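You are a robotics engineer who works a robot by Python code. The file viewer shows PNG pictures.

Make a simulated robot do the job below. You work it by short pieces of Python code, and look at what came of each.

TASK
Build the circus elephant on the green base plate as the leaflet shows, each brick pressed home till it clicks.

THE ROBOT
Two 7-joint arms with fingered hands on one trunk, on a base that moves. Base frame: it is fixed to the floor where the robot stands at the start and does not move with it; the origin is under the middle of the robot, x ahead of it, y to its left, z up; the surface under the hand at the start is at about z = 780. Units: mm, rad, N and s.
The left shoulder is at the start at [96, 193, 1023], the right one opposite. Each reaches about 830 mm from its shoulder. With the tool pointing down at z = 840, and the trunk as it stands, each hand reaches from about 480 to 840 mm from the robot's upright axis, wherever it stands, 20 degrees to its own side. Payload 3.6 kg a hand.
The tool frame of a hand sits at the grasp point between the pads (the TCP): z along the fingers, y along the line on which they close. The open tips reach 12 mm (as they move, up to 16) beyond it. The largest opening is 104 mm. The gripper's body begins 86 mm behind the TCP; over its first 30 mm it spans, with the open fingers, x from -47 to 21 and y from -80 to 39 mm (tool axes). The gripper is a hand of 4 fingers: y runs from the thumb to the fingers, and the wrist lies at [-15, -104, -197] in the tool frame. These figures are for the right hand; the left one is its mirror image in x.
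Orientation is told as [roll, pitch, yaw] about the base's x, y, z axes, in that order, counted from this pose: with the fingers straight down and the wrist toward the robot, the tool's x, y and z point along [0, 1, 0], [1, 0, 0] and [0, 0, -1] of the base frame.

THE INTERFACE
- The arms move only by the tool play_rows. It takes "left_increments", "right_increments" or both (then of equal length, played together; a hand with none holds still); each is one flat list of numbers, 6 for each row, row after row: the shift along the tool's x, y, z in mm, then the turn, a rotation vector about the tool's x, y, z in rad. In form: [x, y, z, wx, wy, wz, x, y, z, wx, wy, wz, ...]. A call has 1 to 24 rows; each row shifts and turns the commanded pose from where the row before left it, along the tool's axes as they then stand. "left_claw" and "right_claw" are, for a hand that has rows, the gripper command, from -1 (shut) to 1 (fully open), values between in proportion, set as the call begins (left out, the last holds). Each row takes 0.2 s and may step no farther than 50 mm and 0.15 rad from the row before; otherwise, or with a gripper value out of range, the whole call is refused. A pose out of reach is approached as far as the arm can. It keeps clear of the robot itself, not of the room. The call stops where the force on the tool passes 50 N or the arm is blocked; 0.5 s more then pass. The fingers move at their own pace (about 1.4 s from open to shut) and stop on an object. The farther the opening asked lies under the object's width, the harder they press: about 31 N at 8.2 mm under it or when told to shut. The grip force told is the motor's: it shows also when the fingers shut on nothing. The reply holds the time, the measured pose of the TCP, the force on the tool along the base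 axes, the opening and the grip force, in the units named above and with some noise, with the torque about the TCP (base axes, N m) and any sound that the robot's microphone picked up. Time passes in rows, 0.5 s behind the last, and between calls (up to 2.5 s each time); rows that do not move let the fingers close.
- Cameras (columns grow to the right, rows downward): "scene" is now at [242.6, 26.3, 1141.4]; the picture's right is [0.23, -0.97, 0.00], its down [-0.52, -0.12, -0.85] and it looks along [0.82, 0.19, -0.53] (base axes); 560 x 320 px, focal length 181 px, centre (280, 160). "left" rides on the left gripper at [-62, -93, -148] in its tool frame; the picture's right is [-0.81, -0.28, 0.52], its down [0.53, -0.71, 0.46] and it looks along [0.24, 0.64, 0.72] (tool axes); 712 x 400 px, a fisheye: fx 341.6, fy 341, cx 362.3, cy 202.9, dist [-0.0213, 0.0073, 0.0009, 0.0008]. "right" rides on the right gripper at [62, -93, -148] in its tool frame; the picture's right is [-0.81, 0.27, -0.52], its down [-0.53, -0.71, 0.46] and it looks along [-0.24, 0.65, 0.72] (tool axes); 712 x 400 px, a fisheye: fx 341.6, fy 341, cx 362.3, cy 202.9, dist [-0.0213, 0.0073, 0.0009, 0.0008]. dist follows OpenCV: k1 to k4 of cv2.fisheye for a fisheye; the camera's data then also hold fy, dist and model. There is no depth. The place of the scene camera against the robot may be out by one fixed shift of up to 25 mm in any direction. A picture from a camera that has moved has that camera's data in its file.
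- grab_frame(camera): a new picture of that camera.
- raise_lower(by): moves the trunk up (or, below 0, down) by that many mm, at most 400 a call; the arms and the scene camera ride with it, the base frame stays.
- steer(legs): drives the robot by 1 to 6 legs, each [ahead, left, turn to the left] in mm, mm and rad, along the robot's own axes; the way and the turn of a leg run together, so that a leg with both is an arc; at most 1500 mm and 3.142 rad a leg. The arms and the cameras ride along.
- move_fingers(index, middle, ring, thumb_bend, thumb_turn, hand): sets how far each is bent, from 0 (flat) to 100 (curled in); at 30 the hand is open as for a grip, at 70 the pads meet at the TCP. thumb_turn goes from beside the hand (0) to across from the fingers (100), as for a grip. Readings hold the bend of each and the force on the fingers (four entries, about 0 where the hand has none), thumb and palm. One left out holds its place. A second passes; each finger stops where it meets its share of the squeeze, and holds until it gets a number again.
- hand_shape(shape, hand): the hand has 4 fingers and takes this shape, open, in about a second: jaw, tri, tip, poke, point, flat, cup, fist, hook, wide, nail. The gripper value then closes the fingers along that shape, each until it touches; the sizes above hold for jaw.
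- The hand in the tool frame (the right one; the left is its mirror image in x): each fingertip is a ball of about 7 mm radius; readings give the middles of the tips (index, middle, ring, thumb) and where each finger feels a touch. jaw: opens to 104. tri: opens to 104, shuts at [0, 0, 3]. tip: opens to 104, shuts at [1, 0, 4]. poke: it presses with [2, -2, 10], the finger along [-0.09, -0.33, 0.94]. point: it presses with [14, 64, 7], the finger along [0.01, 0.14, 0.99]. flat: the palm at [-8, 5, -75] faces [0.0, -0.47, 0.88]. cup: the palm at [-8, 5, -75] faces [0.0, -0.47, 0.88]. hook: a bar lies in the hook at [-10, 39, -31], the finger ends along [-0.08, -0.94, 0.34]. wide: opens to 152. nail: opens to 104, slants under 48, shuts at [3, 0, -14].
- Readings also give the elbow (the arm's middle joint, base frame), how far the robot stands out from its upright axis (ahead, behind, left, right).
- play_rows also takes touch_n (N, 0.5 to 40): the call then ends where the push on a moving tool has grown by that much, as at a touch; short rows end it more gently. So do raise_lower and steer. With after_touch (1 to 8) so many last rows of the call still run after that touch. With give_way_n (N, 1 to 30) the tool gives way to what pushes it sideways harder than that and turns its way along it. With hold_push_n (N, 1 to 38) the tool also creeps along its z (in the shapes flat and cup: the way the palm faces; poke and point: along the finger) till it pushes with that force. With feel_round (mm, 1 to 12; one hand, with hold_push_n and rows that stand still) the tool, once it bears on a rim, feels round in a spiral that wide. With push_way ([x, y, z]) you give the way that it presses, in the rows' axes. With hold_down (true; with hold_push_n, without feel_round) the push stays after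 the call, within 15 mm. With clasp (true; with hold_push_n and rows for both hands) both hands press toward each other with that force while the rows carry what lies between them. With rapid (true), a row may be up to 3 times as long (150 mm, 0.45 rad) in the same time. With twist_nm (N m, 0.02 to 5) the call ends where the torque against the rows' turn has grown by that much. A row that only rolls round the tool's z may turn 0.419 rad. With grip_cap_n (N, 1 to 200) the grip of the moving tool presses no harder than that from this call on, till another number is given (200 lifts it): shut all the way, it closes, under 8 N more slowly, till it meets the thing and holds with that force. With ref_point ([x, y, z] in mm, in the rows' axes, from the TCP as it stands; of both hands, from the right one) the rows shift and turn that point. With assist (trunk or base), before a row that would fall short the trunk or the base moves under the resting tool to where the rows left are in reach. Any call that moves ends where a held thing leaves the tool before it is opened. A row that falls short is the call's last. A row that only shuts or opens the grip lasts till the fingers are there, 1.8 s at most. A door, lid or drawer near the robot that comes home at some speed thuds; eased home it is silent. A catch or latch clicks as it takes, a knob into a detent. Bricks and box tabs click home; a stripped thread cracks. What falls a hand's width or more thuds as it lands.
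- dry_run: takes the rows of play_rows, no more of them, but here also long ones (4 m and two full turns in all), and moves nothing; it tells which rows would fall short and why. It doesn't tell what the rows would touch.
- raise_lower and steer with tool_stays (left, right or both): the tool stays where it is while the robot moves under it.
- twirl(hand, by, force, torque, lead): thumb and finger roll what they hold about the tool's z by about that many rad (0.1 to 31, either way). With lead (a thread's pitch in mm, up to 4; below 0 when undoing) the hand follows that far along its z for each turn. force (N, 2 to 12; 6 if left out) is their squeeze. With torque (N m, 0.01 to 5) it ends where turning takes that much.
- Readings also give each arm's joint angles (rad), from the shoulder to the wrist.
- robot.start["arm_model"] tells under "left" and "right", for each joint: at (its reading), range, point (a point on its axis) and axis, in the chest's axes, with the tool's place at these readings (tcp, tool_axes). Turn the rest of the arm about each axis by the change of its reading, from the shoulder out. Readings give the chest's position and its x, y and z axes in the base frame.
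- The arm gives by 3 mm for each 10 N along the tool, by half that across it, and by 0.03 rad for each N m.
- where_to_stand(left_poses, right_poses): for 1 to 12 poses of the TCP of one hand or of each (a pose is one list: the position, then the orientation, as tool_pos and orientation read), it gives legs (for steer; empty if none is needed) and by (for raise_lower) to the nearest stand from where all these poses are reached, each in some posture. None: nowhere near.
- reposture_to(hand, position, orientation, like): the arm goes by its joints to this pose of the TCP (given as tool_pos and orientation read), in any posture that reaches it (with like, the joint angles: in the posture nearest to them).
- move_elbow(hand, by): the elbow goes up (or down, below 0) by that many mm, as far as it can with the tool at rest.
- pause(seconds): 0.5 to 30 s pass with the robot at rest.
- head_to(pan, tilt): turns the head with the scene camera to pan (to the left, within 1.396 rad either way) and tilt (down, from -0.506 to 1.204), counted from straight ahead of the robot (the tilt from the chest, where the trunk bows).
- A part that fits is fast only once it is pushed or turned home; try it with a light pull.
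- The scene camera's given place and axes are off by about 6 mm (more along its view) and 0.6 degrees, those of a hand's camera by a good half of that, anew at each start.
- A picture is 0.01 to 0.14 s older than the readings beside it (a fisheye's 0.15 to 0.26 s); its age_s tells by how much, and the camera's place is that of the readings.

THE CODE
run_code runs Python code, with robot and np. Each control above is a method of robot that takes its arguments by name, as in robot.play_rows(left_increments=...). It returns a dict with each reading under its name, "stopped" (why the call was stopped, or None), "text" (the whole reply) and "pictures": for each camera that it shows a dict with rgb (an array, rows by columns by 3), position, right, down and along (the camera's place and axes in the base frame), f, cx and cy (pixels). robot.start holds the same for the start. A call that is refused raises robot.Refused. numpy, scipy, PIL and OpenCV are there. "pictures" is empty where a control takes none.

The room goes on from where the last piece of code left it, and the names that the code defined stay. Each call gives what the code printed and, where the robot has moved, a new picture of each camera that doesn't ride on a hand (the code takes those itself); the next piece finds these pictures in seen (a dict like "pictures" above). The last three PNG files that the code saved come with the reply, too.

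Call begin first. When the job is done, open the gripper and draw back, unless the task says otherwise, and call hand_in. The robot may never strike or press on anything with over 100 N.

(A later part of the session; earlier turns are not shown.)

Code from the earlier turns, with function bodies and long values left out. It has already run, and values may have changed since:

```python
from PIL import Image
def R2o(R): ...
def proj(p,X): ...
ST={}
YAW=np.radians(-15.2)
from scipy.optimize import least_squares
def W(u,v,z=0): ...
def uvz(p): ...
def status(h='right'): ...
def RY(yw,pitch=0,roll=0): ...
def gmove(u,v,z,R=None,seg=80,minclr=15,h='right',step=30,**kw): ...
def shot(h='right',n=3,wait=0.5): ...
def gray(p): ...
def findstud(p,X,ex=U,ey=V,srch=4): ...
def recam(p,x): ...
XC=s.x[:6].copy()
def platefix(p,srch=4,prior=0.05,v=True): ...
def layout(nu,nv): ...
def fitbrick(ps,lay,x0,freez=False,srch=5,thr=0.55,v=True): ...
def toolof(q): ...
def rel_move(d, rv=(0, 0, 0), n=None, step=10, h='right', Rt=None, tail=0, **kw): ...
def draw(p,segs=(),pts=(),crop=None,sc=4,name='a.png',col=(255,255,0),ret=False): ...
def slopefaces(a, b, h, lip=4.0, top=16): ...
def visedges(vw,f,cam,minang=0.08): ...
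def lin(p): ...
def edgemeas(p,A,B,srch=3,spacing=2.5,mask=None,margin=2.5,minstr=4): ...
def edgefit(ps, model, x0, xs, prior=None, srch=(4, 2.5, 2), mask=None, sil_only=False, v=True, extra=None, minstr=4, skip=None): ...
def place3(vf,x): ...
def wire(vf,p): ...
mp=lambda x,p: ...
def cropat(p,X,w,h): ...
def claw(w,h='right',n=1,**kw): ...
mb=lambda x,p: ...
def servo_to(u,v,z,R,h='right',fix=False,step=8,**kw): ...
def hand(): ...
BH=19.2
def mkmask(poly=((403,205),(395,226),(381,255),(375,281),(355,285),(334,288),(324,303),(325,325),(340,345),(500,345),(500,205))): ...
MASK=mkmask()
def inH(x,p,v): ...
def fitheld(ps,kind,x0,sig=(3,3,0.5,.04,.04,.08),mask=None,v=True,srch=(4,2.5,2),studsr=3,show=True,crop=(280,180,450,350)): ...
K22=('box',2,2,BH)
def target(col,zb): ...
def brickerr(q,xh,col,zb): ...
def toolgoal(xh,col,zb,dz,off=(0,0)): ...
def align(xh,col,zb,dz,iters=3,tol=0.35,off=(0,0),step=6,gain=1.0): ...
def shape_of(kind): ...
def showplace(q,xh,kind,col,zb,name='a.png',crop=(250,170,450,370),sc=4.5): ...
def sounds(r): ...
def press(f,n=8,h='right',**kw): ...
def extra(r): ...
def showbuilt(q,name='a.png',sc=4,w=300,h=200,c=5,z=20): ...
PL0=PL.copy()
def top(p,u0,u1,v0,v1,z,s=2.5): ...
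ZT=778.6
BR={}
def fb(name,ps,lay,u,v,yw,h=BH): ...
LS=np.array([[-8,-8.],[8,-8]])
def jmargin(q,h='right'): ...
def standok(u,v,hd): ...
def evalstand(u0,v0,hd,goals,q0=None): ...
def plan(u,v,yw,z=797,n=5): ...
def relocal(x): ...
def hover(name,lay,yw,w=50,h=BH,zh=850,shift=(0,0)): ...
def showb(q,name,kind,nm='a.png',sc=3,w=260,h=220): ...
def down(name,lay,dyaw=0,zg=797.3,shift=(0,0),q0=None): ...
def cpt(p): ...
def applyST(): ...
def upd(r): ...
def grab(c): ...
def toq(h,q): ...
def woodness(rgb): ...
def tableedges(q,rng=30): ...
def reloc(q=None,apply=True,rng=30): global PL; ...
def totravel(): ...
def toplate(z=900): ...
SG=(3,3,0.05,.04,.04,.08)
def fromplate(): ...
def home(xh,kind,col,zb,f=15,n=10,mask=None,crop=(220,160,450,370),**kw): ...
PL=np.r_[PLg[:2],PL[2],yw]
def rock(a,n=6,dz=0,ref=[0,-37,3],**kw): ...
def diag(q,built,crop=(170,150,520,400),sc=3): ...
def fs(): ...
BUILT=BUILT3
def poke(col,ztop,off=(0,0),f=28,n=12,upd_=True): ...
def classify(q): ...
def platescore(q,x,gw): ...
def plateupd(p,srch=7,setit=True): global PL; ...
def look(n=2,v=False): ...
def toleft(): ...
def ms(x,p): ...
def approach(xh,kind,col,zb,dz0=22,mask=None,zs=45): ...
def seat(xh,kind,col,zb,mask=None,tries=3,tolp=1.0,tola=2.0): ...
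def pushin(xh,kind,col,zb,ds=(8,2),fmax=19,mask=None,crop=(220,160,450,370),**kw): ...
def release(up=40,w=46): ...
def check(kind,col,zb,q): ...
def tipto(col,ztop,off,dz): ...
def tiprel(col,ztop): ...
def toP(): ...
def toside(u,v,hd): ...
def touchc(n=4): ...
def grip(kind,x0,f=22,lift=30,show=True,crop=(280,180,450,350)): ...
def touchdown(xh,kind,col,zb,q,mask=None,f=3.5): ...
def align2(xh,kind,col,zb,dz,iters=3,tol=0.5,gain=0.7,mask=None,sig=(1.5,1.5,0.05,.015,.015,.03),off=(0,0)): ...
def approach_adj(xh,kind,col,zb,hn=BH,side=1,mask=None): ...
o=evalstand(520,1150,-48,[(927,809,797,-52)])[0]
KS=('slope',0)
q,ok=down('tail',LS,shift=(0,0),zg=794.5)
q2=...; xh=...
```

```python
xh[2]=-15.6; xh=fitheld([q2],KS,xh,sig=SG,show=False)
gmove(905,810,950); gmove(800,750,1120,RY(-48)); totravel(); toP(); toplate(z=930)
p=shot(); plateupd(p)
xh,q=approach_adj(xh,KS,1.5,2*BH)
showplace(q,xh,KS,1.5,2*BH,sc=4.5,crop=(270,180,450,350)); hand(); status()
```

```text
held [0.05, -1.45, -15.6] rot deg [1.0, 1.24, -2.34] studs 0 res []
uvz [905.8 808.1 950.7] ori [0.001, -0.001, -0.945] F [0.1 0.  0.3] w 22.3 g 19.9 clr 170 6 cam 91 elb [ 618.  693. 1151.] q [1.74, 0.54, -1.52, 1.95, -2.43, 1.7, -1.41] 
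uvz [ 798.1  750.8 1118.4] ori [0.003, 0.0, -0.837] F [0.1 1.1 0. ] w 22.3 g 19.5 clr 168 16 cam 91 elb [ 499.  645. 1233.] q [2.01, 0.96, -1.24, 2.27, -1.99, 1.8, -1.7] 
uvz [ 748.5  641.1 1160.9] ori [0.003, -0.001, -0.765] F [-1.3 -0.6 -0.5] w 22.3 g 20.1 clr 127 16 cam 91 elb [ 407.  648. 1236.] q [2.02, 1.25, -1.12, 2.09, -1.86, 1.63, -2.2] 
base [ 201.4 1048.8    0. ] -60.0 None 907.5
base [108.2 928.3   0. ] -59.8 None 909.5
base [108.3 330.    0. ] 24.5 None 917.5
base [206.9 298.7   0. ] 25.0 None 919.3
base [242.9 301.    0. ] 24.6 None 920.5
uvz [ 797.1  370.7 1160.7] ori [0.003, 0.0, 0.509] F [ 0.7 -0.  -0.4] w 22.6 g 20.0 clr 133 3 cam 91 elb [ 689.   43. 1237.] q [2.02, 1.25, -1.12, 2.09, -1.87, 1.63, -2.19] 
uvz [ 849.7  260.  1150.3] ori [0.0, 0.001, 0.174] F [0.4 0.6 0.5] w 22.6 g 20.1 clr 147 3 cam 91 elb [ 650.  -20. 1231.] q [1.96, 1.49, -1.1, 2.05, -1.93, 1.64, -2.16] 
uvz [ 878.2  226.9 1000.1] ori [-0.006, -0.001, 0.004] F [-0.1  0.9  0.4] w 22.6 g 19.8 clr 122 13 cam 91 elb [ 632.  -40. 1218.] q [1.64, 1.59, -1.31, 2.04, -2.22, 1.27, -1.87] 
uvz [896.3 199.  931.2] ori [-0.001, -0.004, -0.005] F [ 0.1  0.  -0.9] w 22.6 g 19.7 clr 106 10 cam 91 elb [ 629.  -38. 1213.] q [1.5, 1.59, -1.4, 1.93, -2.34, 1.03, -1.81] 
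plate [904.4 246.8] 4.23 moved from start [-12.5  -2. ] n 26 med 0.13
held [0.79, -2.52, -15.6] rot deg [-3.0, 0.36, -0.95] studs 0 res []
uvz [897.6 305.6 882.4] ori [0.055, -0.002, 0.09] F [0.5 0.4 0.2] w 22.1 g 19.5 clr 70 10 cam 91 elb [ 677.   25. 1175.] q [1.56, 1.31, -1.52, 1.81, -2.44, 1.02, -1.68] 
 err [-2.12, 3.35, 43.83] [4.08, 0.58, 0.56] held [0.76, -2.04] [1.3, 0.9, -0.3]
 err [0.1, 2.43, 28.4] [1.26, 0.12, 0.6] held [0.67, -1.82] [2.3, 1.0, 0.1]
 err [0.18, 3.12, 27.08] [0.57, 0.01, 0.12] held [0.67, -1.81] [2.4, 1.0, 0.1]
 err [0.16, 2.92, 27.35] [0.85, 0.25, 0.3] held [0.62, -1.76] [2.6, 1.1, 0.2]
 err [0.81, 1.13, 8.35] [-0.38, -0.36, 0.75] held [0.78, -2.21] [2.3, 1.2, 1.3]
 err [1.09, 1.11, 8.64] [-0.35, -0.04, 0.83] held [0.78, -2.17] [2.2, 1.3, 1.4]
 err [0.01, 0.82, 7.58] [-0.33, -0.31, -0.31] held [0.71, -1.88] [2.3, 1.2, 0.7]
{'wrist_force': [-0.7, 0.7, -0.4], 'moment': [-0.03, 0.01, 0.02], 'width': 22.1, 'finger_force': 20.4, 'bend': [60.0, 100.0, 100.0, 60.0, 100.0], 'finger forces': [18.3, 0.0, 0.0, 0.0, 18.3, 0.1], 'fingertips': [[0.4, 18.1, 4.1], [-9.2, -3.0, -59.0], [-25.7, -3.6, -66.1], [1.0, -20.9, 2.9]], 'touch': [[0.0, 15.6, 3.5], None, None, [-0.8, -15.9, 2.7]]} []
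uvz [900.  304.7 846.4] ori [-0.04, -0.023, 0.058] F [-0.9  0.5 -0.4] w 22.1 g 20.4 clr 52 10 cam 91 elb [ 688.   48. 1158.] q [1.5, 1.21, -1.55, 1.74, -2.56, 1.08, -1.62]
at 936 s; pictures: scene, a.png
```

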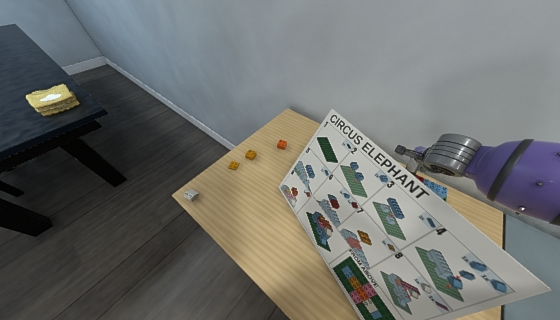

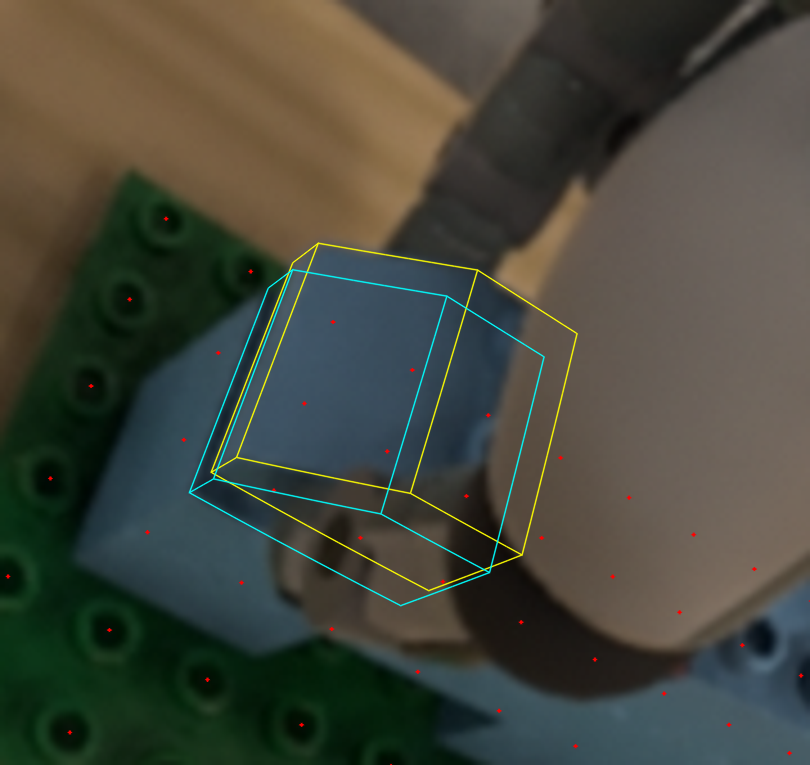

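```python
xh,q=touchdown(xh,KS,1.5,2*BH,q); e,a=brickerr(q,xh,1.5,2*BH)
if np.hypot(e[0],e[1])<1.0 and abs(a[2])<2.2: r,xh,q=pushin(xh,KS,1.5,2*BH,ds=(6,2,2,1.5,1.5),fmax=15,crop=(270,180,450,350))
else: showplace(q,xh,KS,1.5,2*BH,sc=4.5,crop=(270,180,450,350))
```

```text
held [0.97, -2.17, -15.6] rot deg [2.23, 1.11, 1.22] studs 0 res []
at touch [0.35, -0.22, 3.03] [-0.28, -0.21, 0.15] True [-0.14, -0.51, 0.92]
F [-2.4, 0.5, 9.2] 22.1
F [-0.8, -0.4, 10.3] 22.1
F [-1.8, 0.4, 10.8] 22.1
F [-2.9, -1.4, 13.1] 22.2
>>> HEARD click
F [-3.0, -1.0, 16.4] 22.5
uvz [900.6 303.3 837. ] ori [-0.036, -0.027, 0.058] F [-2.6 -1.8 16.4] w 22.5 g 20.4 clr 49 10 cam 91 elb [ 688.   48. 1150.] q [1.48, 1.2, -1.55, 1.72, -2.58, 1.06, -1.6] 
{'wrist_force': [-3.0, -1.0, 16.4], 'moment': [0.01, 0.08, 0.01], 'width': 22.5, 'finger_force': 20.4, 'bend': [60.0, 100.0, 100.0, 62.0, 100.0], 'finger forces': [18.8, 0.1, 0.1, 0.1, 22.2, 0.0], 'fingertips': [[0.4, 18.1, 4.1], [-9.2, -3.0, -59.0], [-25.7, -3.6, -66.1], [-0.7, -19.7, 3.1]], 'touch': [[0.4, 15.8, 3.9], None, None, [-0.8, -16.1, 2.5]]} [('heard', 'click')]
held [1.55, -2.52, -15.6] rot deg [2.63, 1.49, 1.7] studs 0 res []
pressed [1.19, -0.33, -1.51] [0.23, -0.1, 0.6] [-4.16, -1.98, 15.17]
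at 943 s; pictures: scene, a.png
```

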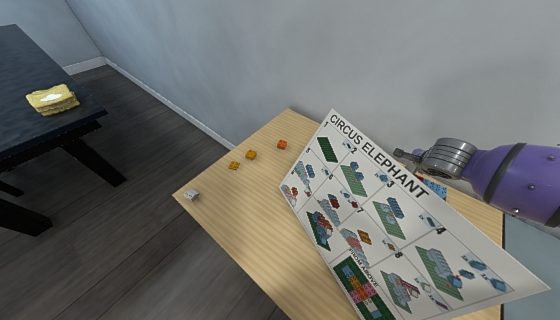

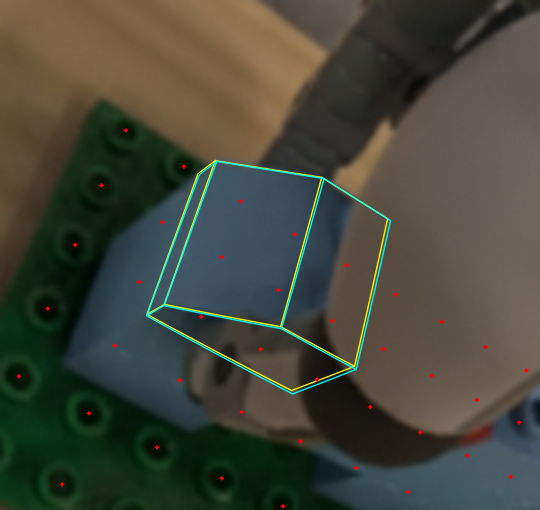

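```python
release(up=45); BUILT.append((KS,1.5,2*BH))
gmove(895,200,915,RY(0)); q=look(); check(KS,1.5,2*BH,q); check(K22,3.5,2*BH,q); print(PL-PL0,np.degrees(PL[3]))
draw(q,crop=cropat(q,target(5,35)[0],320,240),sc=2.5,name='b.png')
fromplate(); upd(robot.hand_shape(shape='nail',hand='right'))
ims=[]
for w in(60,48,42,36,30):
    claw(w,n=3); print(w,ST['right_width'],ST['right_fingertips'],ST['right_bend'])
    if w in(48,30): ims.append(draw(recam(shot(),XC),crop=(280,160,460,360),sc=3,ret=True))
Image.fromarray(np.hstack(ims)).save('a.png')
plan(595,791,-66.4,z=790); print(); plan(595,791,23.6,z=790)
```

```text
open 45.9 [0.2, -0.2, 0.1] [0.1, 0.0, 0.0, 0.1, 0.0, 0.1]
None [0.0, 0.0, 0.0, 0.0, 0.0, 0.0]
uvz [895.3 199.8 915.3] ori [-0.007, -0.004, -0.001] F [ 0.2  0.1 -0.3] w 45.9 g 0.1 clr 99 10 cam 91 elb [ 631.  -34. 1210.] q [1.52, 1.57, -1.47, 1.92, -2.37, 1.01, -1.78] 
check 1.5 38.4 du,dv [ 0.2 -0.1] yaw -0.4
check 3.5 38.4 du,dv [ 0.1 -0.1] yaw 0.2
[-14.1  -4.1   0.    0.1] 3.5534690604284074
uvz [ 873.5  225.  1001.4] ori [0.004, -0.003, -0.003] F [-0.4 -0.1  0.5] w 45.9 g 0.0 clr 121 13 cam 91 elb [ 629.  -43. 1222.] q [1.63, 1.6, -1.3, 2.07, -2.22, 1.27, -1.86] 
uvz [ 836.4  259.8 1149.6] ori [-0.001, 0.001, 0.211] F [ 0.3 -0.   0.5] w 46.0 g 0.0 clr 149 3 cam 91 elb [ 645.  -23. 1230.] q [1.84, 1.52, -0.98, 2.1, -1.91, 1.63, -2.17] 
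uvz [ 796.6  372.  1158.3] ori [0.006, -0.002, 0.511] F [ 0.4 -0.2  0.3] w 46.0 g 0.1 clr 130 3 cam 91 elb [ 691.   47. 1230.] q [1.96, 1.24, -1.05, 2.1, -1.88, 1.65, -2.19] 
60 60.2 [[0.4, 37.3, -5.4], [-9.5, -3.4, -46.0], [-25.1, -7.3, -54.9], [-0.1, -39.1, -5.8]] [50.0, 93.0, 95.0, 38.0, 100.0]
48 48.5 [[0.8, 30.9, -13.3], [-9.5, -3.4, -46.0], [-25.1, -7.3, -54.9], [1.0, -32.6, -14.3]] [60.0, 93.0, 95.0, 38.0, 100.0]
42 43.0 [[1.8, 28.2, -14.5], [-9.5, -3.4, -46.0], [-25.1, -7.3, -54.9], [1.1, -28.8, -15.0]] [63.0, 93.0, 95.0, 41.0, 100.0]
36 36.0 [[1.8, 25.1, -14.0], [-9.5, -3.4, -46.0], [-25.1, -7.3, -54.9], [1.6, -26.5, -14.5]] [67.0, 93.0, 95.0, 46.0, 100.0]
30 29.1 [[1.5, 21.4, -13.5], [-9.5, -3.4, -46.0], [-25.1, -7.3, -54.9], [3.2, -22.0, -14.8]] [70.0, 93.0, 95.0, 50.0, 100.0]
[215, 1128, -47] (138, np.float64(0.17), [1.99, 0.19, -2.4, 1.67, -2.24, 1.19, -0.67])
[163, 1095, -32] (138, np.float64(0.16), [1.99, 0.35, -2.4, 1.69, -2.2, 1.24, -0.6])
[315, 1215, -62] (138, np.float64(0.16), [1.99, 0.28, -2.4, 1.74, -2.44, 1.1, -0.82])
[257, 1197, -47] (138, np.float64(0.16), [1.99, 0.44, -2.41, 1.77, -2.4, 1.16, -0.74])
[186, 1172, -32] (138, np.float64(0.16), [2.0, 0.59, -2.41, 1.73, -2.33, 1.18, -0.7])

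[171, 511, 28] (129, np.float64(0.16), [1.99, 0.28, -2.4, 1.74, -2.44, 1.1, -0.82])
[189, 453, 43] (129, np.float64(0.16), [1.99, 0.44, -2.41, 1.77, -2.4, 1.16, -0.74])
[214, 382, 58] (129, np.float64(0.16), [2.0, 0.59, -2.41, 1.73, -2.33, 1.18, -0.7])
[113, 631, 13] (129, np.float64(0.16), [1.99, 0.37, -2.41, 1.79, -2.6, 0.97, -0.99])
[137, 405, 58] (129, np.float64(0.16), [2.0, 0.79, -2.41, 1.71, -2.42, 1.08, -0.84])
at 965 s; pictures: scene, b.png, a.png
```

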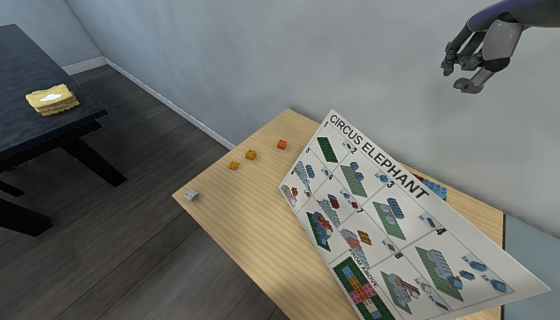

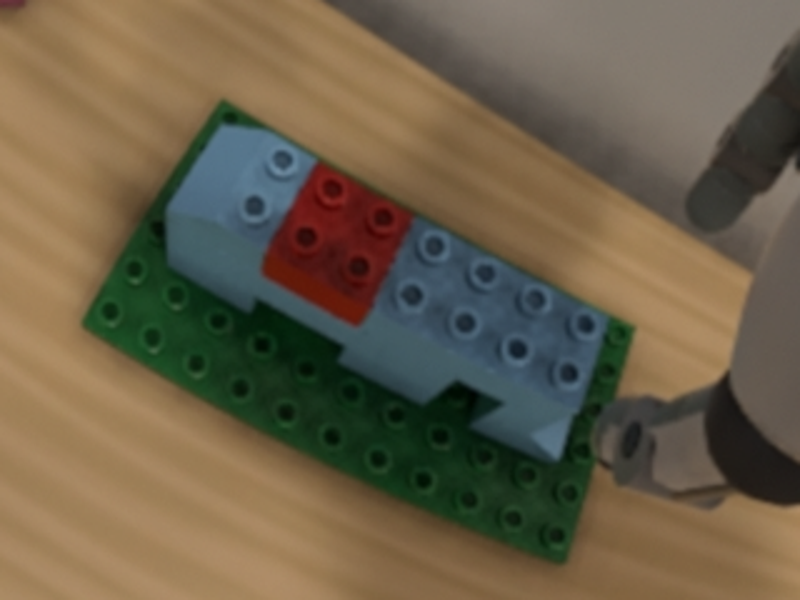

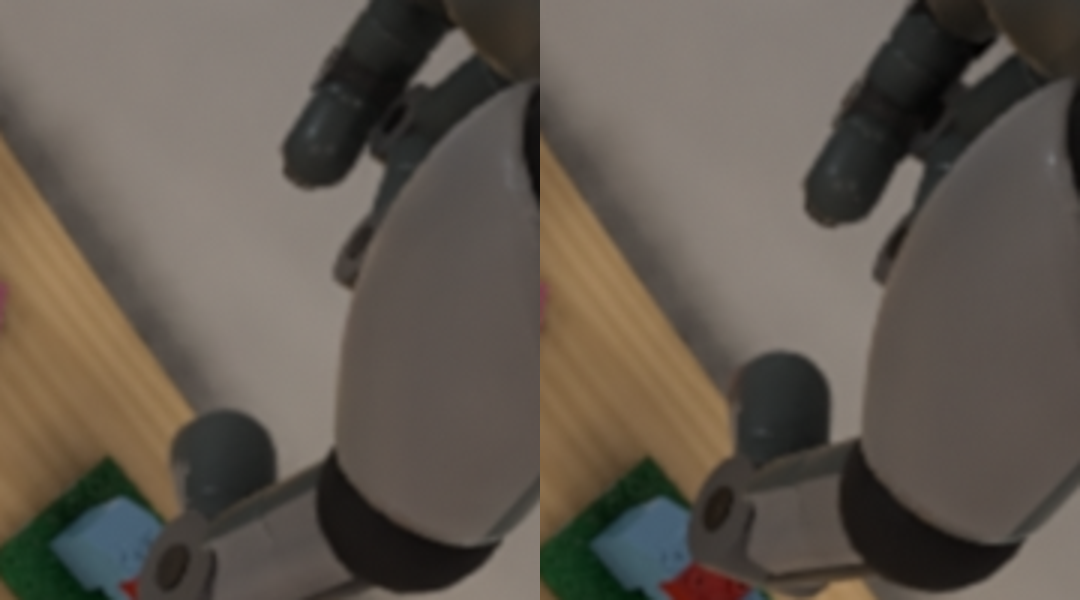

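```python
o=evalstand(250,1120,-58,[(595,791,775,-66.4)])[0]; print(np.round(o[:4],2).tolist(),np.round(o[4],2).tolist())
toside(250,1120,-58)
gmove(520,700,1080,RY(-60)); gmove(585,790,940,RY(-66))
PH=6.4; KP=('box',2,2,PH)
BR['ypl'][3]-=np.pi/2
q,ok=hover('ypl',layout(2,2),-66.4,w=43,zh=825); showb(q,'ypl',KP,w=360,h=260,sc=2); print(ST['right_fingertips'])
```

```text
[0.0, 133.87, 0.09, 91.23] [2.0, -0.06, -2.48, 1.61, -2.22, 1.11, -0.64]
base [129.5 405.    0. ] 24.5 None 967.0
base [110.9 887.1   0. ] -10.0 None 972.5
base [ 203.2 1041.8    0. ] -59.5 None 977.2
base [ 249.3 1121.2    0. ] -58.1 None 979.2
uvz [ 392.2  582.2 1159.3] ori [0.008, -0.004, -0.935] F [-1.1  0.1 -0.7] w 29.1 g 0.0 clr 339 16 cam 91 elb [  50.  641. 1231.] q [1.96, 1.24, -1.05, 2.1, -1.88, 1.65, -2.19] 
uvz [ 519.9  701.3 1081.5] ori [-0.001, 0.005, -1.046] F [-0.1 -0.4 -0.2] w 29.1 g 0.1 clr 241 16 cam 91 elb [ 217.  630. 1224.] q [1.96, 0.73, -1.34, 2.14, -2.12, 1.81, -1.57] 
uvz [582.2 791.5 938. ] ori [0.006, -0.003, -1.153] F [ 0.3 -0.6  0.6] w 29.1 g 0.0 clr 195 16 cam 91 elb [ 327.  677. 1177.] q [1.86, 0.35, -1.71, 1.97, -2.33, 1.74, -1.11] 
uvz [598.5 790.8 931.3] ori [-0.001, -0.001, -1.161] F [-0.6  0.3  0.3] w 42.8 g 0.1 clr 185 16 cam 91 elb [ 337.  684. 1172.] q [1.84, 0.31, -1.72, 1.89, -2.34, 1.72, -1.13] 
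uvz [580.3 792.6 826.2] ori [-0.001, -0.001, -1.159] F [-0.4 -0.   0.2] w 42.8 g 0.1 clr 156 16 cam 91 elb [ 325.  693. 1116.] q [1.68, 0.3, -1.87, 1.8, -2.53, 1.59, -1.04] 
fit [598.77, 789.22, 789.0] yaw -65.82 n 4 rms 0.35
[[0.8, 29.0, -12.3], [-9.5, -3.4, -46.0], [-25.1, -7.3, -54.9], [0.4, -29.0, -15.3]]
at 988 s; pictures: scene, a.png
```

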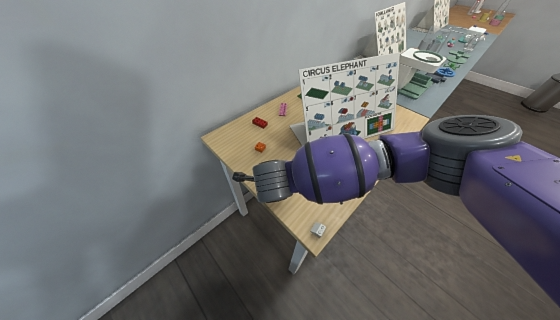

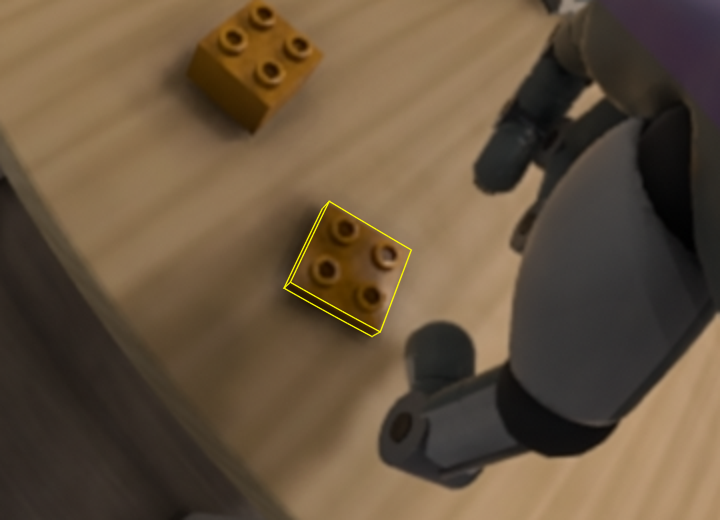

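```python
q,ok=down('ypl',layout(2,2),shift=(0,-1.8),zg=783)
r=press(3,6); status(); hand()
q=recam(shot(),XC); t,Rt=toolof(q); print(uvz(t)); x=fitbrick([q],layout(2,2),BR['ypl'],srch=3); print(Rt.T@(W(x[0],x[1],ZT)-t))
showb(q,'ypl',KP,w=200,h=200,sc=3.5)
```

```text
fit [597.55, 789.51, 789.0] yaw -65.91 n 3 rms 0.17
uvz [595.1 790.3 783. ] ori [-0.003, 0.001, -1.15] F [ 1.1 -0.   0.3] w 42.8 g 0.1 clr 133 16 cam 91 elb [ 333.  710. 1095.] q [1.61, 0.24, -1.91, 1.63, -2.59, 1.48, -1.06] 
tool [596.7 788.8 783.7] [ -0.1  -0.  -65.8] brick [595.9 788.8]
uvz [594.3 788.9 776.1] ori [-0.003, 0.001, -1.15] F [ 0.1 -0.3  0.2] w 42.8 g 0.1 clr 131 16 cam 91 elb [ 334.  709. 1090.] q [1.6, 0.23, -1.92, 1.61, -2.6, 1.47, -1.05] 
{'wrist_force': [0.0, -0.3, 0.2], 'moment': [0.03, -0.02, -0.03], 'width': 42.8, 'finger_force': 0.1, 'bend': [62.0, 93.0, 95.0, 41.0, 100.0], 'finger forces': [0.0, 0.1, 0.0, 0.1, 0.0, 0.0], 'fingertips': [[0.8, 29.0, -12.3], [-9.5, -3.4, -46.0], [-25.1, -7.3, -54.9], [0.4, -29.0, -15.3]]} []
[596.5 788.9 775.5]
fit [598.27, 789.46, 789.0] yaw -64.68 n 4 rms 0.78
[ 1.8  0.2 -3.1]
at 996 s; pictures: scene, a.png
```

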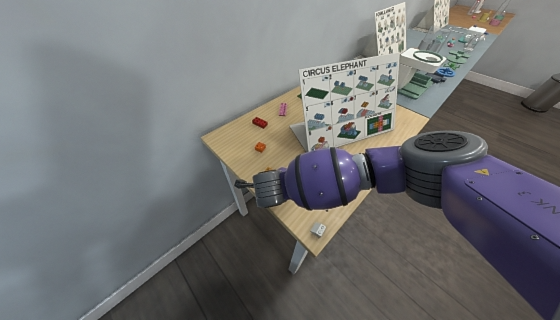

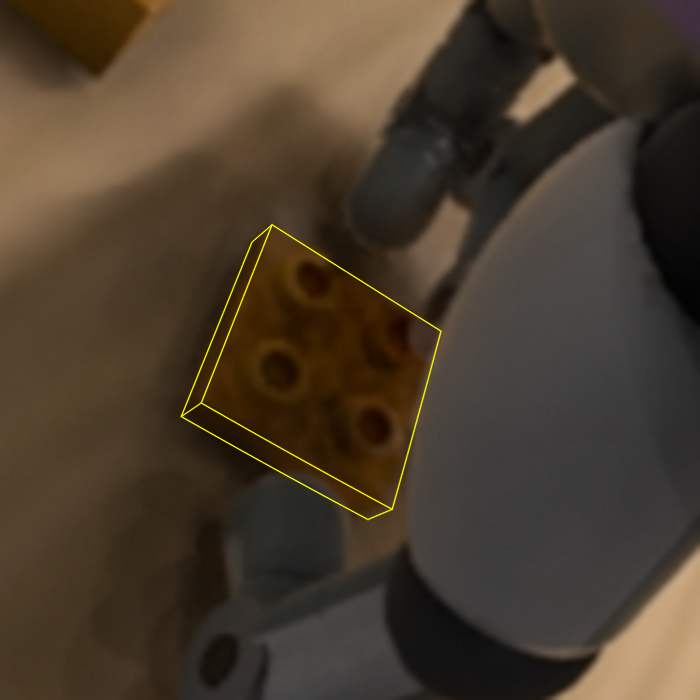

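```python
r=press(3,8); status(); hand()
if ST['right_wrist_force'][2]>1.5:
    r=press(3,8,right_claw=-1.,grip_cap_n=5); status(); hand()
    q=recam(shot(),XC); t,Rt=toolof(q); print(uvz(t)); q1=q
    rel_move([0,0,24],step=8); hand(); q2=recam(shot(),XC)
    Image.fromarray(np.hstack([draw(pp,crop=(280,170,450,360),sc=4,ret=True) for pp in(q1,q2)])).save('a.png')
```

```text
uvz [595.5 788.7 773.5] ori [-0.002, -0.006, -1.151] F [-0.9 -0.1  1.9] w 42.8 g 0.0 clr 130 16 cam 91 elb [ 340.  715. 1094.] q [1.59, 0.23, -1.92, 1.61, -2.6, 1.46, -1.05] 
{'wrist_force': [-0.9, 0.1, 1.9], 'moment': [-0.1, -0.06, -0.03], 'width': 42.8, 'finger_force': 0.0, 'bend': [63.0, 93.0, 95.0, 41.0, 100.0], 'finger forces': [2.9, 0.0, 0.0, 0.1, 0.0, 0.1], 'fingertips': [[0.8, 28.0, -14.6], [-9.5, -3.4, -46.0], [-25.1, -7.3, -54.9], [0.4, -29.0, -15.3]], 'touch': [[4.6, 24.7, -6.8], None, None, None]} []
uvz [595.2 790.3 773.2] ori [0.0, -0.001, -1.147] F [-1.3  1.4  4. ] w 25.8 g 4.6 clr 131 16 cam 91 elb [ 335.  712. 1091.] q [1.59, 0.23, -1.92, 1.61, -2.6, 1.46, -1.05] 
{'wrist_force': [-0.9, 1.7, 4.0], 'moment': [-0.05, -0.01, -0.01], 'width': 25.8, 'finger_force': 4.6, 'bend': [72.0, 99.0, 100.0, 50.0, 100.0], 'finger forces': [7.9, 0.0, 0.0, 0.0, 7.8, 0.1], 'fingertips': [[3.2, 16.1, -14.5], [-8.9, -2.8, -56.7], [-24.9, -6.0, -63.4], [2.3, -25.0, -14.4]], 'touch': [[1.5, 12.1, -9.8], None, None, [0.2, -18.5, -10.0]]} []
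[595.9 791.  774. ]
{'wrist_force': [-0.3, 0.6, -0.9], 'moment': [0.01, 0.02, 0.0], 'width': 25.3, 'finger_force': 4.9, 'bend': [72.0, 100.0, 100.0, 50.0, 100.0], 'finger forces': [5.6, 0.0, 0.0, 0.1, 5.7, 0.0], 'fingertips': [[3.0, 18.4, -14.2], [-8.9, -2.8, -56.7], [-24.3, -4.9, -64.5], [2.3, -25.0, -14.4]], 'touch': [[0.7, 13.2, -10.4], None, None, [0.2, -19.4, -9.2]]} []
at 1002 s; pictures: scene, a.png
```

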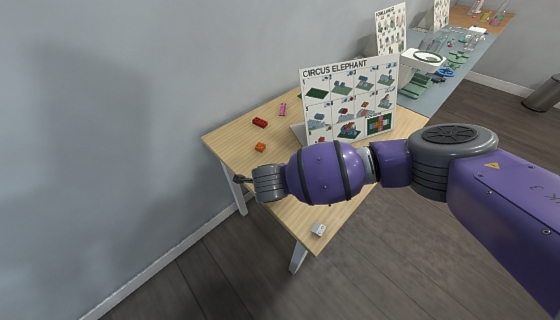

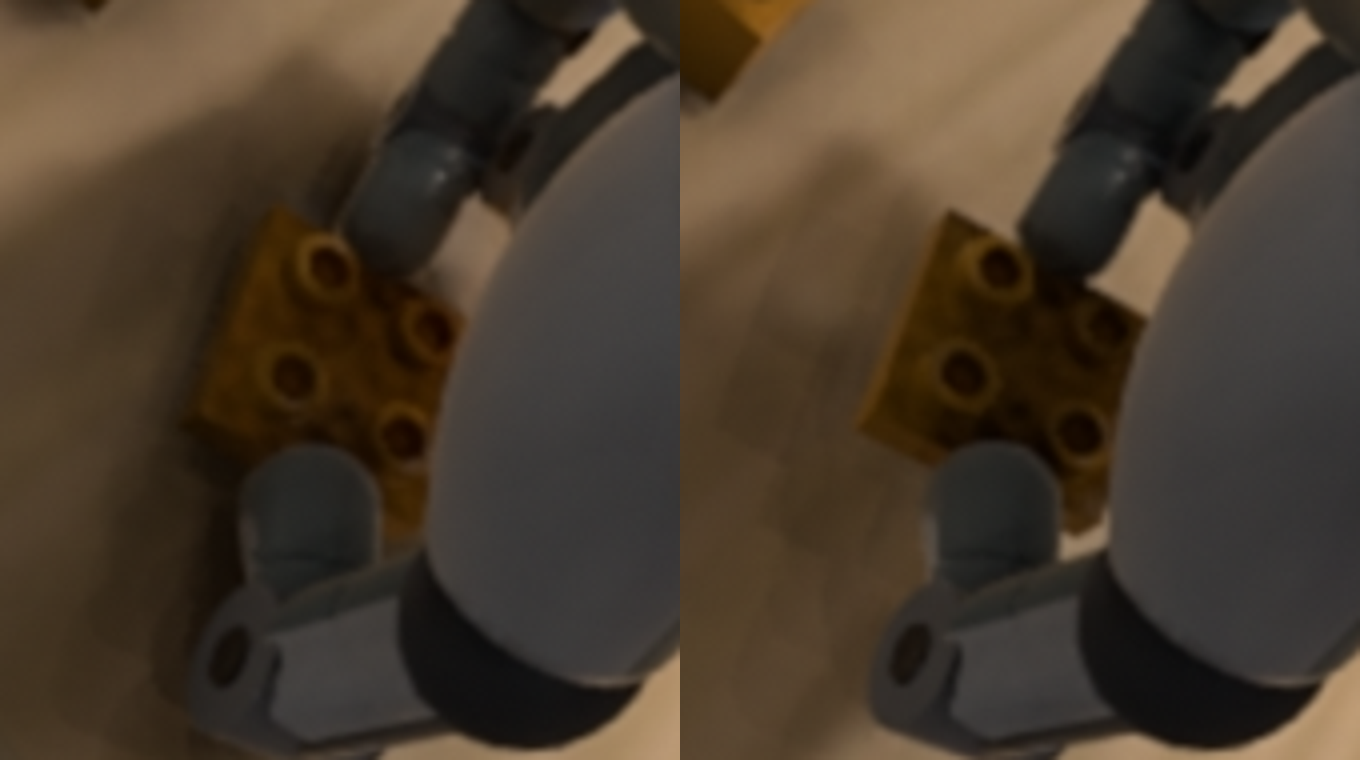

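```python
claw(0,n=3,grip_cap_n=8); hand(); print(touchc())
q2=recam(shot(),XC)
MN=mkmask(((420,200),(401,228),(392,255),(384,290),(383,305),(379,305),(377,287),(368,278),(355,277),(342,282),(338,295),(338,345),(500,345),(500,200)))|mkmask(((362,228),(366,238),(380,243),(390,236),(400,215),(400,180),(365,195)))
xh=fitheld([q2],KP,[-3,1,4.5,0,0,0],sig=(3,3,0.8,.06,.06,.08),mask=MN,crop=(290,190,430,340))
xh=fitheld([q2],KP,[-3,1,4.5,0,0,0],sig=(3,3,0.05,.06,.06,.08),mask=MN,crop=(290,190,430,340))
```

```text
{'wrist_force': [0.6, 0.2, 0.4], 'moment': [0.02, 0.0, -0.02], 'width': 24.8, 'finger_force': 7.7, 'bend': [72.0, 100.0, 100.0, 50.0, 100.0], 'finger forces': [9.6, 0.0, 0.1, 0.0, 9.6, 0.0], 'fingertips': [[1.8, 18.6, -13.1], [-9.3, -3.2, -58.2], [-24.7, -3.9, -64.8], [2.2, -23.6, -14.1]], 'touch': [[-0.8, 13.1, -8.8], None, None, [-1.0, -18.8, -8.8]]} []
-2.9875000000000007
held [-1.48, 1.04, 1.75] rot deg [-4.89, 0.15, -0.12] studs 1 res [0.4 0.2]
held [-3.52, 1.79, 4.5] rot deg [-6.07, 1.03, -1.79] studs 1 res [ 0.  -0.1]
at 1005 s; pictures: scene, a.png
```

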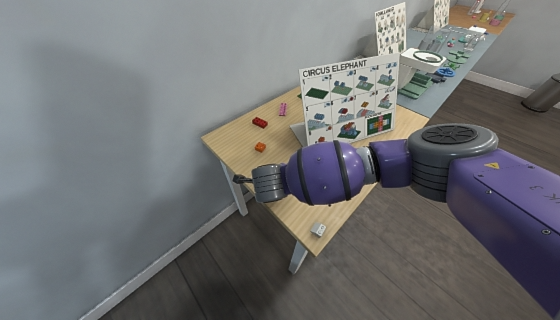

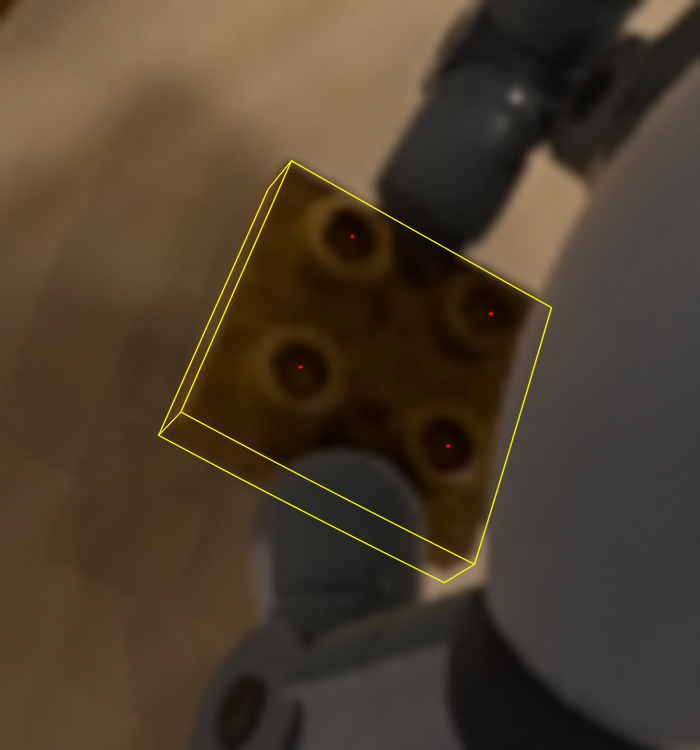

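```python
import inspect
SMR=[5]
def fitheld(ps,kind,x0,sig=(3,3,0.5,.04,.04,.08),mask=None,v=True,srch=(4,2.5,2),studsr=3,show=True,crop=(280,180,450,350)):
    mask=MASK if mask is None else mask; m=SMR[0]
    (vv,ff),sl=shape_of(kind); x=np.array(x0,float); x0=x.copy()
    model=lambda y,p:(inH(y,p,vv),ff)
    for it in range(2):
        ob=[]
        for p in ps:
            gray(p); t,R=toolof(p)
            for i,X in enumerate(inH(x,p,sl)):
                uv=proj(p,X); u_,v_=int(uv[0]),int(uv[1])
                if not(10<u_<700 and 10<v_<390) or mask[v_-m:v_+m+1,u_-m:u_+m+1].any(): continue
                a,s,_=findstud(p,X,R[:,1],R[:,0],srch=studsr if it==0 else 2)
                if s>0.55: ob.append((p,i,a))
        ex=lambda y: np.r_[np.concatenate([(proj(p,inH(y,p,sl[i])[0])-a)*2 for p,i,a in ob]+[np.zeros(0)]),(y-x0)/np.array(sig)*0.6]
        if it==0 and ob: x=least_squares(ex,x,x_scale=[1,1,1,.03,.03,.03]).x
        x=edgefit(ps,model,x,[1,1,1,.03,.03,.03],srch=srch if it==0 else (2,),mask=mask,extra=ex,v=False,minstr=2.5)
    if v: print('held',x[:3].round(2).tolist(),'rot deg',np.degrees(x[3:]).round(2).tolist(),'studs',len(ob),'res',np.round(ex(x)[:-6]/2,1)[:8])
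    if show: draw(ps[-1],wire(model(x,ps[-1]),ps[-1]),inH(x,ps[-1],sl),crop=crop,sc=5)
    return x
SMR[0]=1
xh=fitheld([q2],KP,xh,sig=(3,3,0.05,.06,.06,.08),mask=MN,show=False)
gmove(585,790,950,step=20); gmove(500,690,1110,RY(-60)); totravel(); toP(); toplate(z=920); hand()
p=shot(); plateupd(p); q=platefix(p)
xh=fitheld([q],KP,xh,sig=(3,3,0.05,.06,.06,.08),mask=MN,crop=(290,190,430,340))
```

```text
held [-3.24, 1.33, 4.5] rot deg [-8.13, 1.38, -1.06] studs 4 res [ 0.9 -0.1  0.3 -0.   0.2  0.1  0.2  0. ]
uvz [585.1 791.  950.7] ori [0.002, -0.002, -1.149] F [-0.5 -0.4  0.4] w 24.7 g 8.3 clr 198 16 cam 91 elb [ 328.  677. 1189.] q [1.89, 0.34, -1.7, 1.96, -2.29, 1.75, -1.12] 
uvz [ 502.6  690.9 1110.2] ori [0.004, 0.001, -1.046] F [ 0.3 -0.1 -0.6] w 24.7 g 7.9 clr 262 16 cam 91 elb [ 190.  632. 1269.] q [2.17, 0.81, -1.47, 2.16, -1.98, 1.72, -1.56] 
uvz [ 389.3  579.9 1159.9] ori [0.007, 0.002, -0.931] F [ 0.  -0.4  0.1] w 24.7 g 8.3 clr 338 16 cam 91 elb [  44.  648. 1249.] q [2.2, 1.27, -1.34, 2.09, -1.83, 1.56, -2.18] 
base [ 200.7 1041.3    0. ] -60.0 None 1015.1
base [109.1 929.2   0. ] -60.0 None 1017.1
base [104.4 334.7   0. ] 23.7 None 1025.6
base [201.9 300.3   0. ] 23.8 None 1027.4
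base [239.9 296.7   0. ] 23.7 None 1028.7
uvz [ 796.1  363.3 1159.1] ori [0.006, 0.0, 0.495] F [-0.1 -0.2 -0.9] w 24.7 g 8.1 clr 136 16 cam 91 elb [ 681.   30. 1252.] q [2.2, 1.27, -1.34, 2.09, -1.83, 1.56, -2.18] 
uvz [ 850.9  259.2 1148. ] ori [0.006, 0.001, 0.175] F [-0.1  0.4 -0.1] w 24.7 g 8.3 clr 152 3 cam 91 elb [ 643.  -21. 1236.] q [2.15, 1.48, -1.31, 2.03, -1.92, 1.6, -2.16] 
uvz [ 880.1  225.2 1001. ] ori [0.001, 0.002, -0.003] F [-0.3  0.8  0. ] w 24.7 g 8.4 clr 124 13 cam 91 elb [ 629.  -39. 1216.] q [1.84, 1.57, -1.5, 2.02, -2.21, 1.26, -1.89] 
uvz [893.6 199.7 920. ] ori [0.002, 0.003, 0.0] F [-0.5  0.4  0.2] w 24.7 g 8.3 clr 98 10 cam 91 elb [ 628.  -36. 1209.] q [1.67, 1.56, -1.6, 1.91, -2.34, 1.01, -1.81] 
{'wrist_force': [-0.4, 0.5, 0.2], 'moment': [-0.02, -0.02, -0.01], 'width': 24.7, 'finger_force': 8.3, 'bend': [72.0, 100.0, 100.0, 50.0, 100.0], 'finger forces': [9.4, 0.1, 0.0, 0.1, 9.5, 0.0], 'fingertips': [[1.8, 18.6, -13.1], [-9.3, -3.2, -58.2], [-24.7, -3.9, -64.8], [0.6, -24.6, -13.7]], 'touch': [[-2.2, 12.8, -8.0], None, None, [-2.9, -17.9, -6.7]]} []
plate [903.4 247. ] 3.67 moved from start [-13.5  -1.8] n 24 med 0.14
platefix n 24 rms 0.2 dx [1.  0.6 0.3] [0.0015, -0.0034, 0.002]
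held [-4.12, 1.44, 4.49] rot deg [-14.61, -0.49, 1.7] studs 4 res [ 0.6  0.  -0.1 -0.1  0.  -0.1  0.2 -0.3]
at 1035 s; pictures: scene, a.png
```

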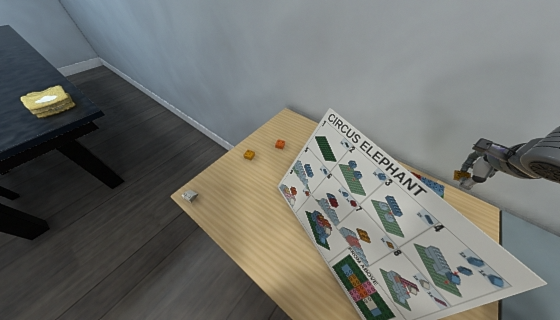

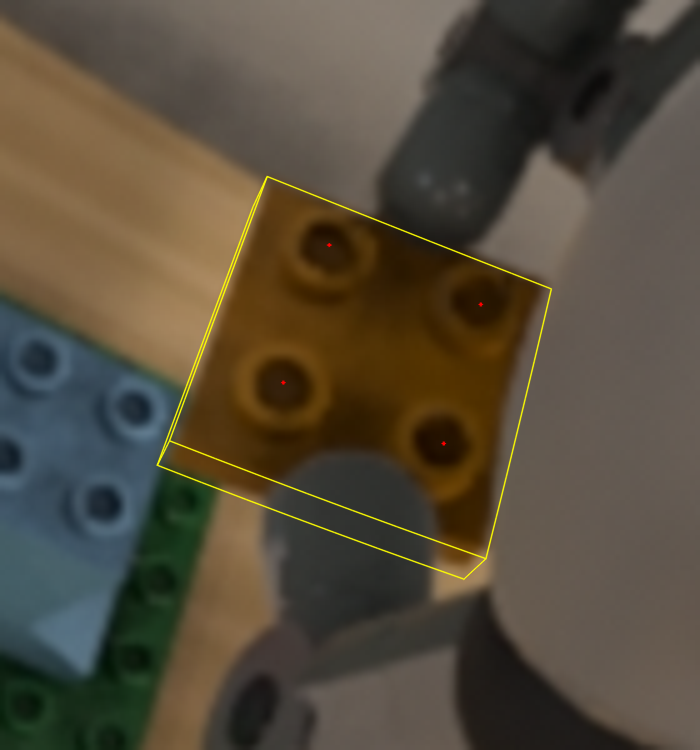

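```python
claw(0,n=1,grip_cap_n=6)
SGP=(1.5,1.5,0.05,.08,.03,.04)
tg,Rg=toolgoal(xh,3.5,3*BH,16); print(uvz(tg),np.degrees(R2o(Rg)-[0,0,YAW]))
gmove(*(uvz(tg)+[0,-10,25]),Rg); gmove(*uvz(tg),Rg); hand()
q=look(); xh=fitheld([q],KP,xh,sig=(3,3,0.05,.1,.06,.08),mask=MN,show=False); print(brickerr(q,xh,3.5,3*BH))
showplace(q,xh,KP,3.5,3*BH,sc=4.5,crop=(270,180,450,350))
```

```text
[906.  270.9 853.2] [14.6  0.7  2.1]
uvz [906.9 258.9 877.9] ori [0.257, 0.01, 0.036] F [-0.3  0.1  0.7] w 24.3 g 6.2 clr 89 10 cam 91 elb [ 646.  -16. 1191.] q [1.58, 1.45, -1.63, 1.76, -2.38, 0.68, -1.64] 
uvz [905.9 272.7 853.2] ori [0.257, 0.01, 0.038] F [ 0.3 -0.1  0.2] w 24.3 g 6.0 clr 79 9 cam 91 elb [ 655.   -2. 1181.] q [1.53, 1.39, -1.64, 1.72, -2.46, 0.66, -1.55] 
{'wrist_force': [0.3, -0.2, 0.2], 'moment': [0.04, 0.02, 0.0], 'width': 24.3, 'finger_force': 6.0, 'bend': [72.0, 100.0, 100.0, 50.0, 100.0], 'finger forces': [6.0, 0.0, 0.0, 0.0, 5.9, 0.0], 'fingertips': [[2.4, 17.0, -12.5], [-9.3, -3.2, -58.2], [-24.7, -3.9, -64.8], [0.1, -23.7, -14.7]], 'touch': [[-1.1, 13.3, -7.2], None, None, [-2.8, -18.7, -6.2]]} []
held [-4.36, 1.36, 4.49] rot deg [-15.82, 1.79, 4.71] studs 4 res [ 0.1 -0.1 -0.1  0.   0.2 -1.  -0.  -0.5]
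(array([-0.9,  2.2, 15.9]), array([-1.5,  2. ,  3.3]))
at 1038 s; pictures: scene, a.png
```

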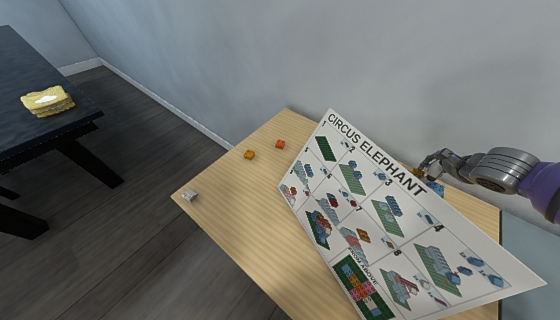

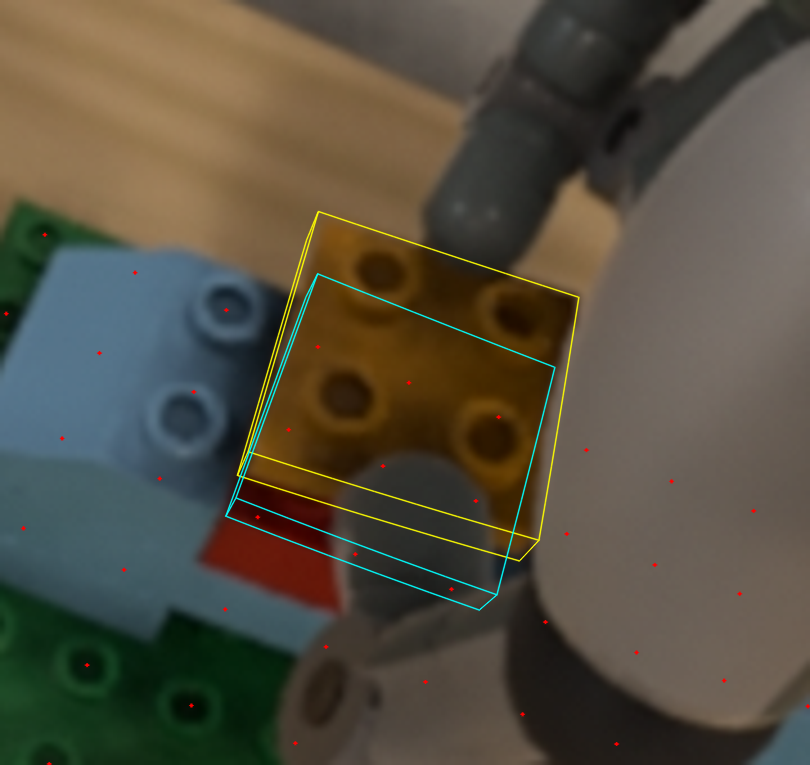

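```python
xh[:3]+=np.array([1.6,-1.0,-2.5]); xh=fitheld([q],KP,xh,sig=(3,3,0.05,.1,.06,.08),mask=MN,show=False)
xh,q=align2(xh,KP,3.5,3*BH,8.5,iters=3,mask=MN,sig=SGP,tol=0.7)
xh,q=touchdown(xh,KP,3.5,3*BH,q,mask=MN,f=1.5); hand()
showplace(q,xh,KP,3.5,3*BH,sc=4.5,crop=(270,180,450,350))
```

```text
held [-2.5, 0.02, 1.99] rot deg [-17.38, 1.15, 4.91] studs 4 res [-0.1 -0.7  0.1  0.1 -0.  -1.1  0.  -0.1]
 err [0.7, 2.21, 13.52] [-2.45, 0.11, 0.88] held [-2.88, 0.93] [-16.8, -0.5, 2.5]
 err [-0.28, -1.09, 9.59] [0.65, -1.16, 0.1] held [-2.98, 1.01] [-16.1, -1.2, 2.6]
 err [0.37, -0.07, 8.61] [-0.31, -0.49, 0.08] held [-2.92, 0.95] [-16.5, -1.1, 2.6]
held [-2.69, 1.08, 1.98] rot deg [-14.76, -0.76, 2.52] studs 4 res [ 0.1 -0.2 -0.4  0.6  0.  -0.8  0.1 -0.1]
at touch [0.24, -0.81, 5.62] [1.44, -0.18, 0.09] True [0.22, -0.37, 0.22]
{'wrist_force': [-0.2, -1.5, 0.2], 'moment': [-0.01, 0.0, -0.03], 'width': 24.4, 'finger_force': 6.4, 'bend': [72.0, 100.0, 100.0, 50.0, 100.0], 'finger forces': [6.0, 0.1, 0.1, 0.0, 6.3, 0.0], 'fingertips': [[3.4, 17.8, -13.6], [-9.3, -3.2, -58.2], [-24.7, -3.9, -64.8], [1.0, -23.4, -14.3]], 'touch': [[-0.1, 11.6, -8.1], None, None, [-1.7, -18.4, -7.2]]} []
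at 1043 s; pictures: scene, a.png
```

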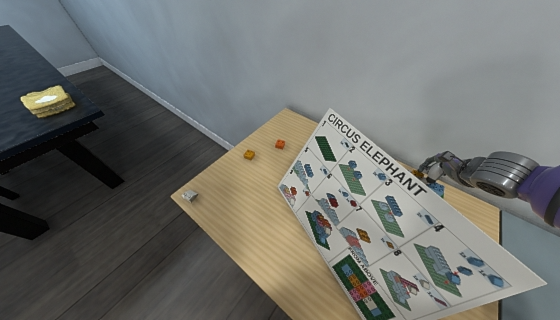

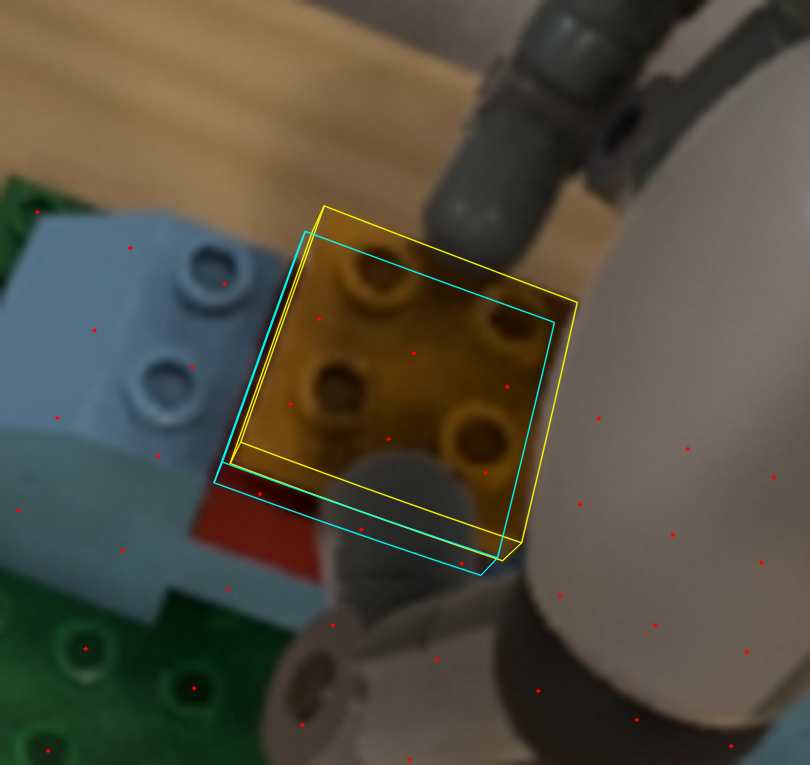

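```python
for d in ([0,0.4,-1.5],[0,0,-1.5]):
    r=rel_move(d,n=2); hand()
    q=look(); xh=fitheld([q],KP,xh,sig=SGP,mask=MN,show=False); print(brickerr(q,xh,3.5,3*BH),ST['right_mean force'])
showplace(q,xh,KP,3.5,3*BH,sc=4.5,crop=(270,180,450,350))
```

```text
{'wrist_force': [-0.2, -0.3, 2.1], 'moment': [0.02, 0.03, 0.04], 'width': 24.4, 'finger_force': 6.1, 'bend': [72.0, 100.0, 100.0, 50.0, 100.0], 'finger forces': [6.8, 0.0, 0.1, 0.1, 6.7, 0.0], 'fingertips': [[3.4, 17.8, -13.6], [-9.3, -3.2, -58.2], [-24.7, -3.9, -64.8], [1.0, -23.4, -14.3]], 'touch': [[-0.4, 12.3, -8.1], None, None, [-1.8, -17.7, -7.5]]} []
held [-2.53, 0.93, 1.98] rot deg [-14.76, -0.37, 2.48] studs 4 res [ 0.1 -0.1 -0.1  0.6 -0.  -0.9  0.1 -0.1]
(array([-0.2, -0.5,  5.5]), array([1.6, 0.1, 0.1])) [0.49, -0.51, 1.9]
{'wrist_force': [-2.2, -1.6, 6.5], 'moment': [-0.02, 0.06, 0.04], 'width': 24.7, 'finger_force': 5.7, 'bend': [72.0, 100.0, 100.0, 50.0, 100.0], 'finger forces': [8.1, 0.0, 0.0, 0.1, 10.1, 0.0], 'fingertips': [[3.4, 17.8, -13.6], [-9.3, -3.2, -58.2], [-24.7, -3.9, -64.8], [1.0, -23.4, -14.3]], 'touch': [[-1.3, 13.0, -7.3], None, None, [-2.4, -17.8, -7.4]]} []
held [-2.19, 0.93, 1.98] rot deg [-14.22, -0.24, 2.44] studs 4 res [ 0.1 -0.8 -0.1  0.1 -0.6 -1.1  0.1  0.1]
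(array([ 0.1, -0.3,  4.7]), array([2. , 0.3, 0. ])) [-1.85, -1.22, 6.57]
at 1045 s; pictures: scene, a.png
```

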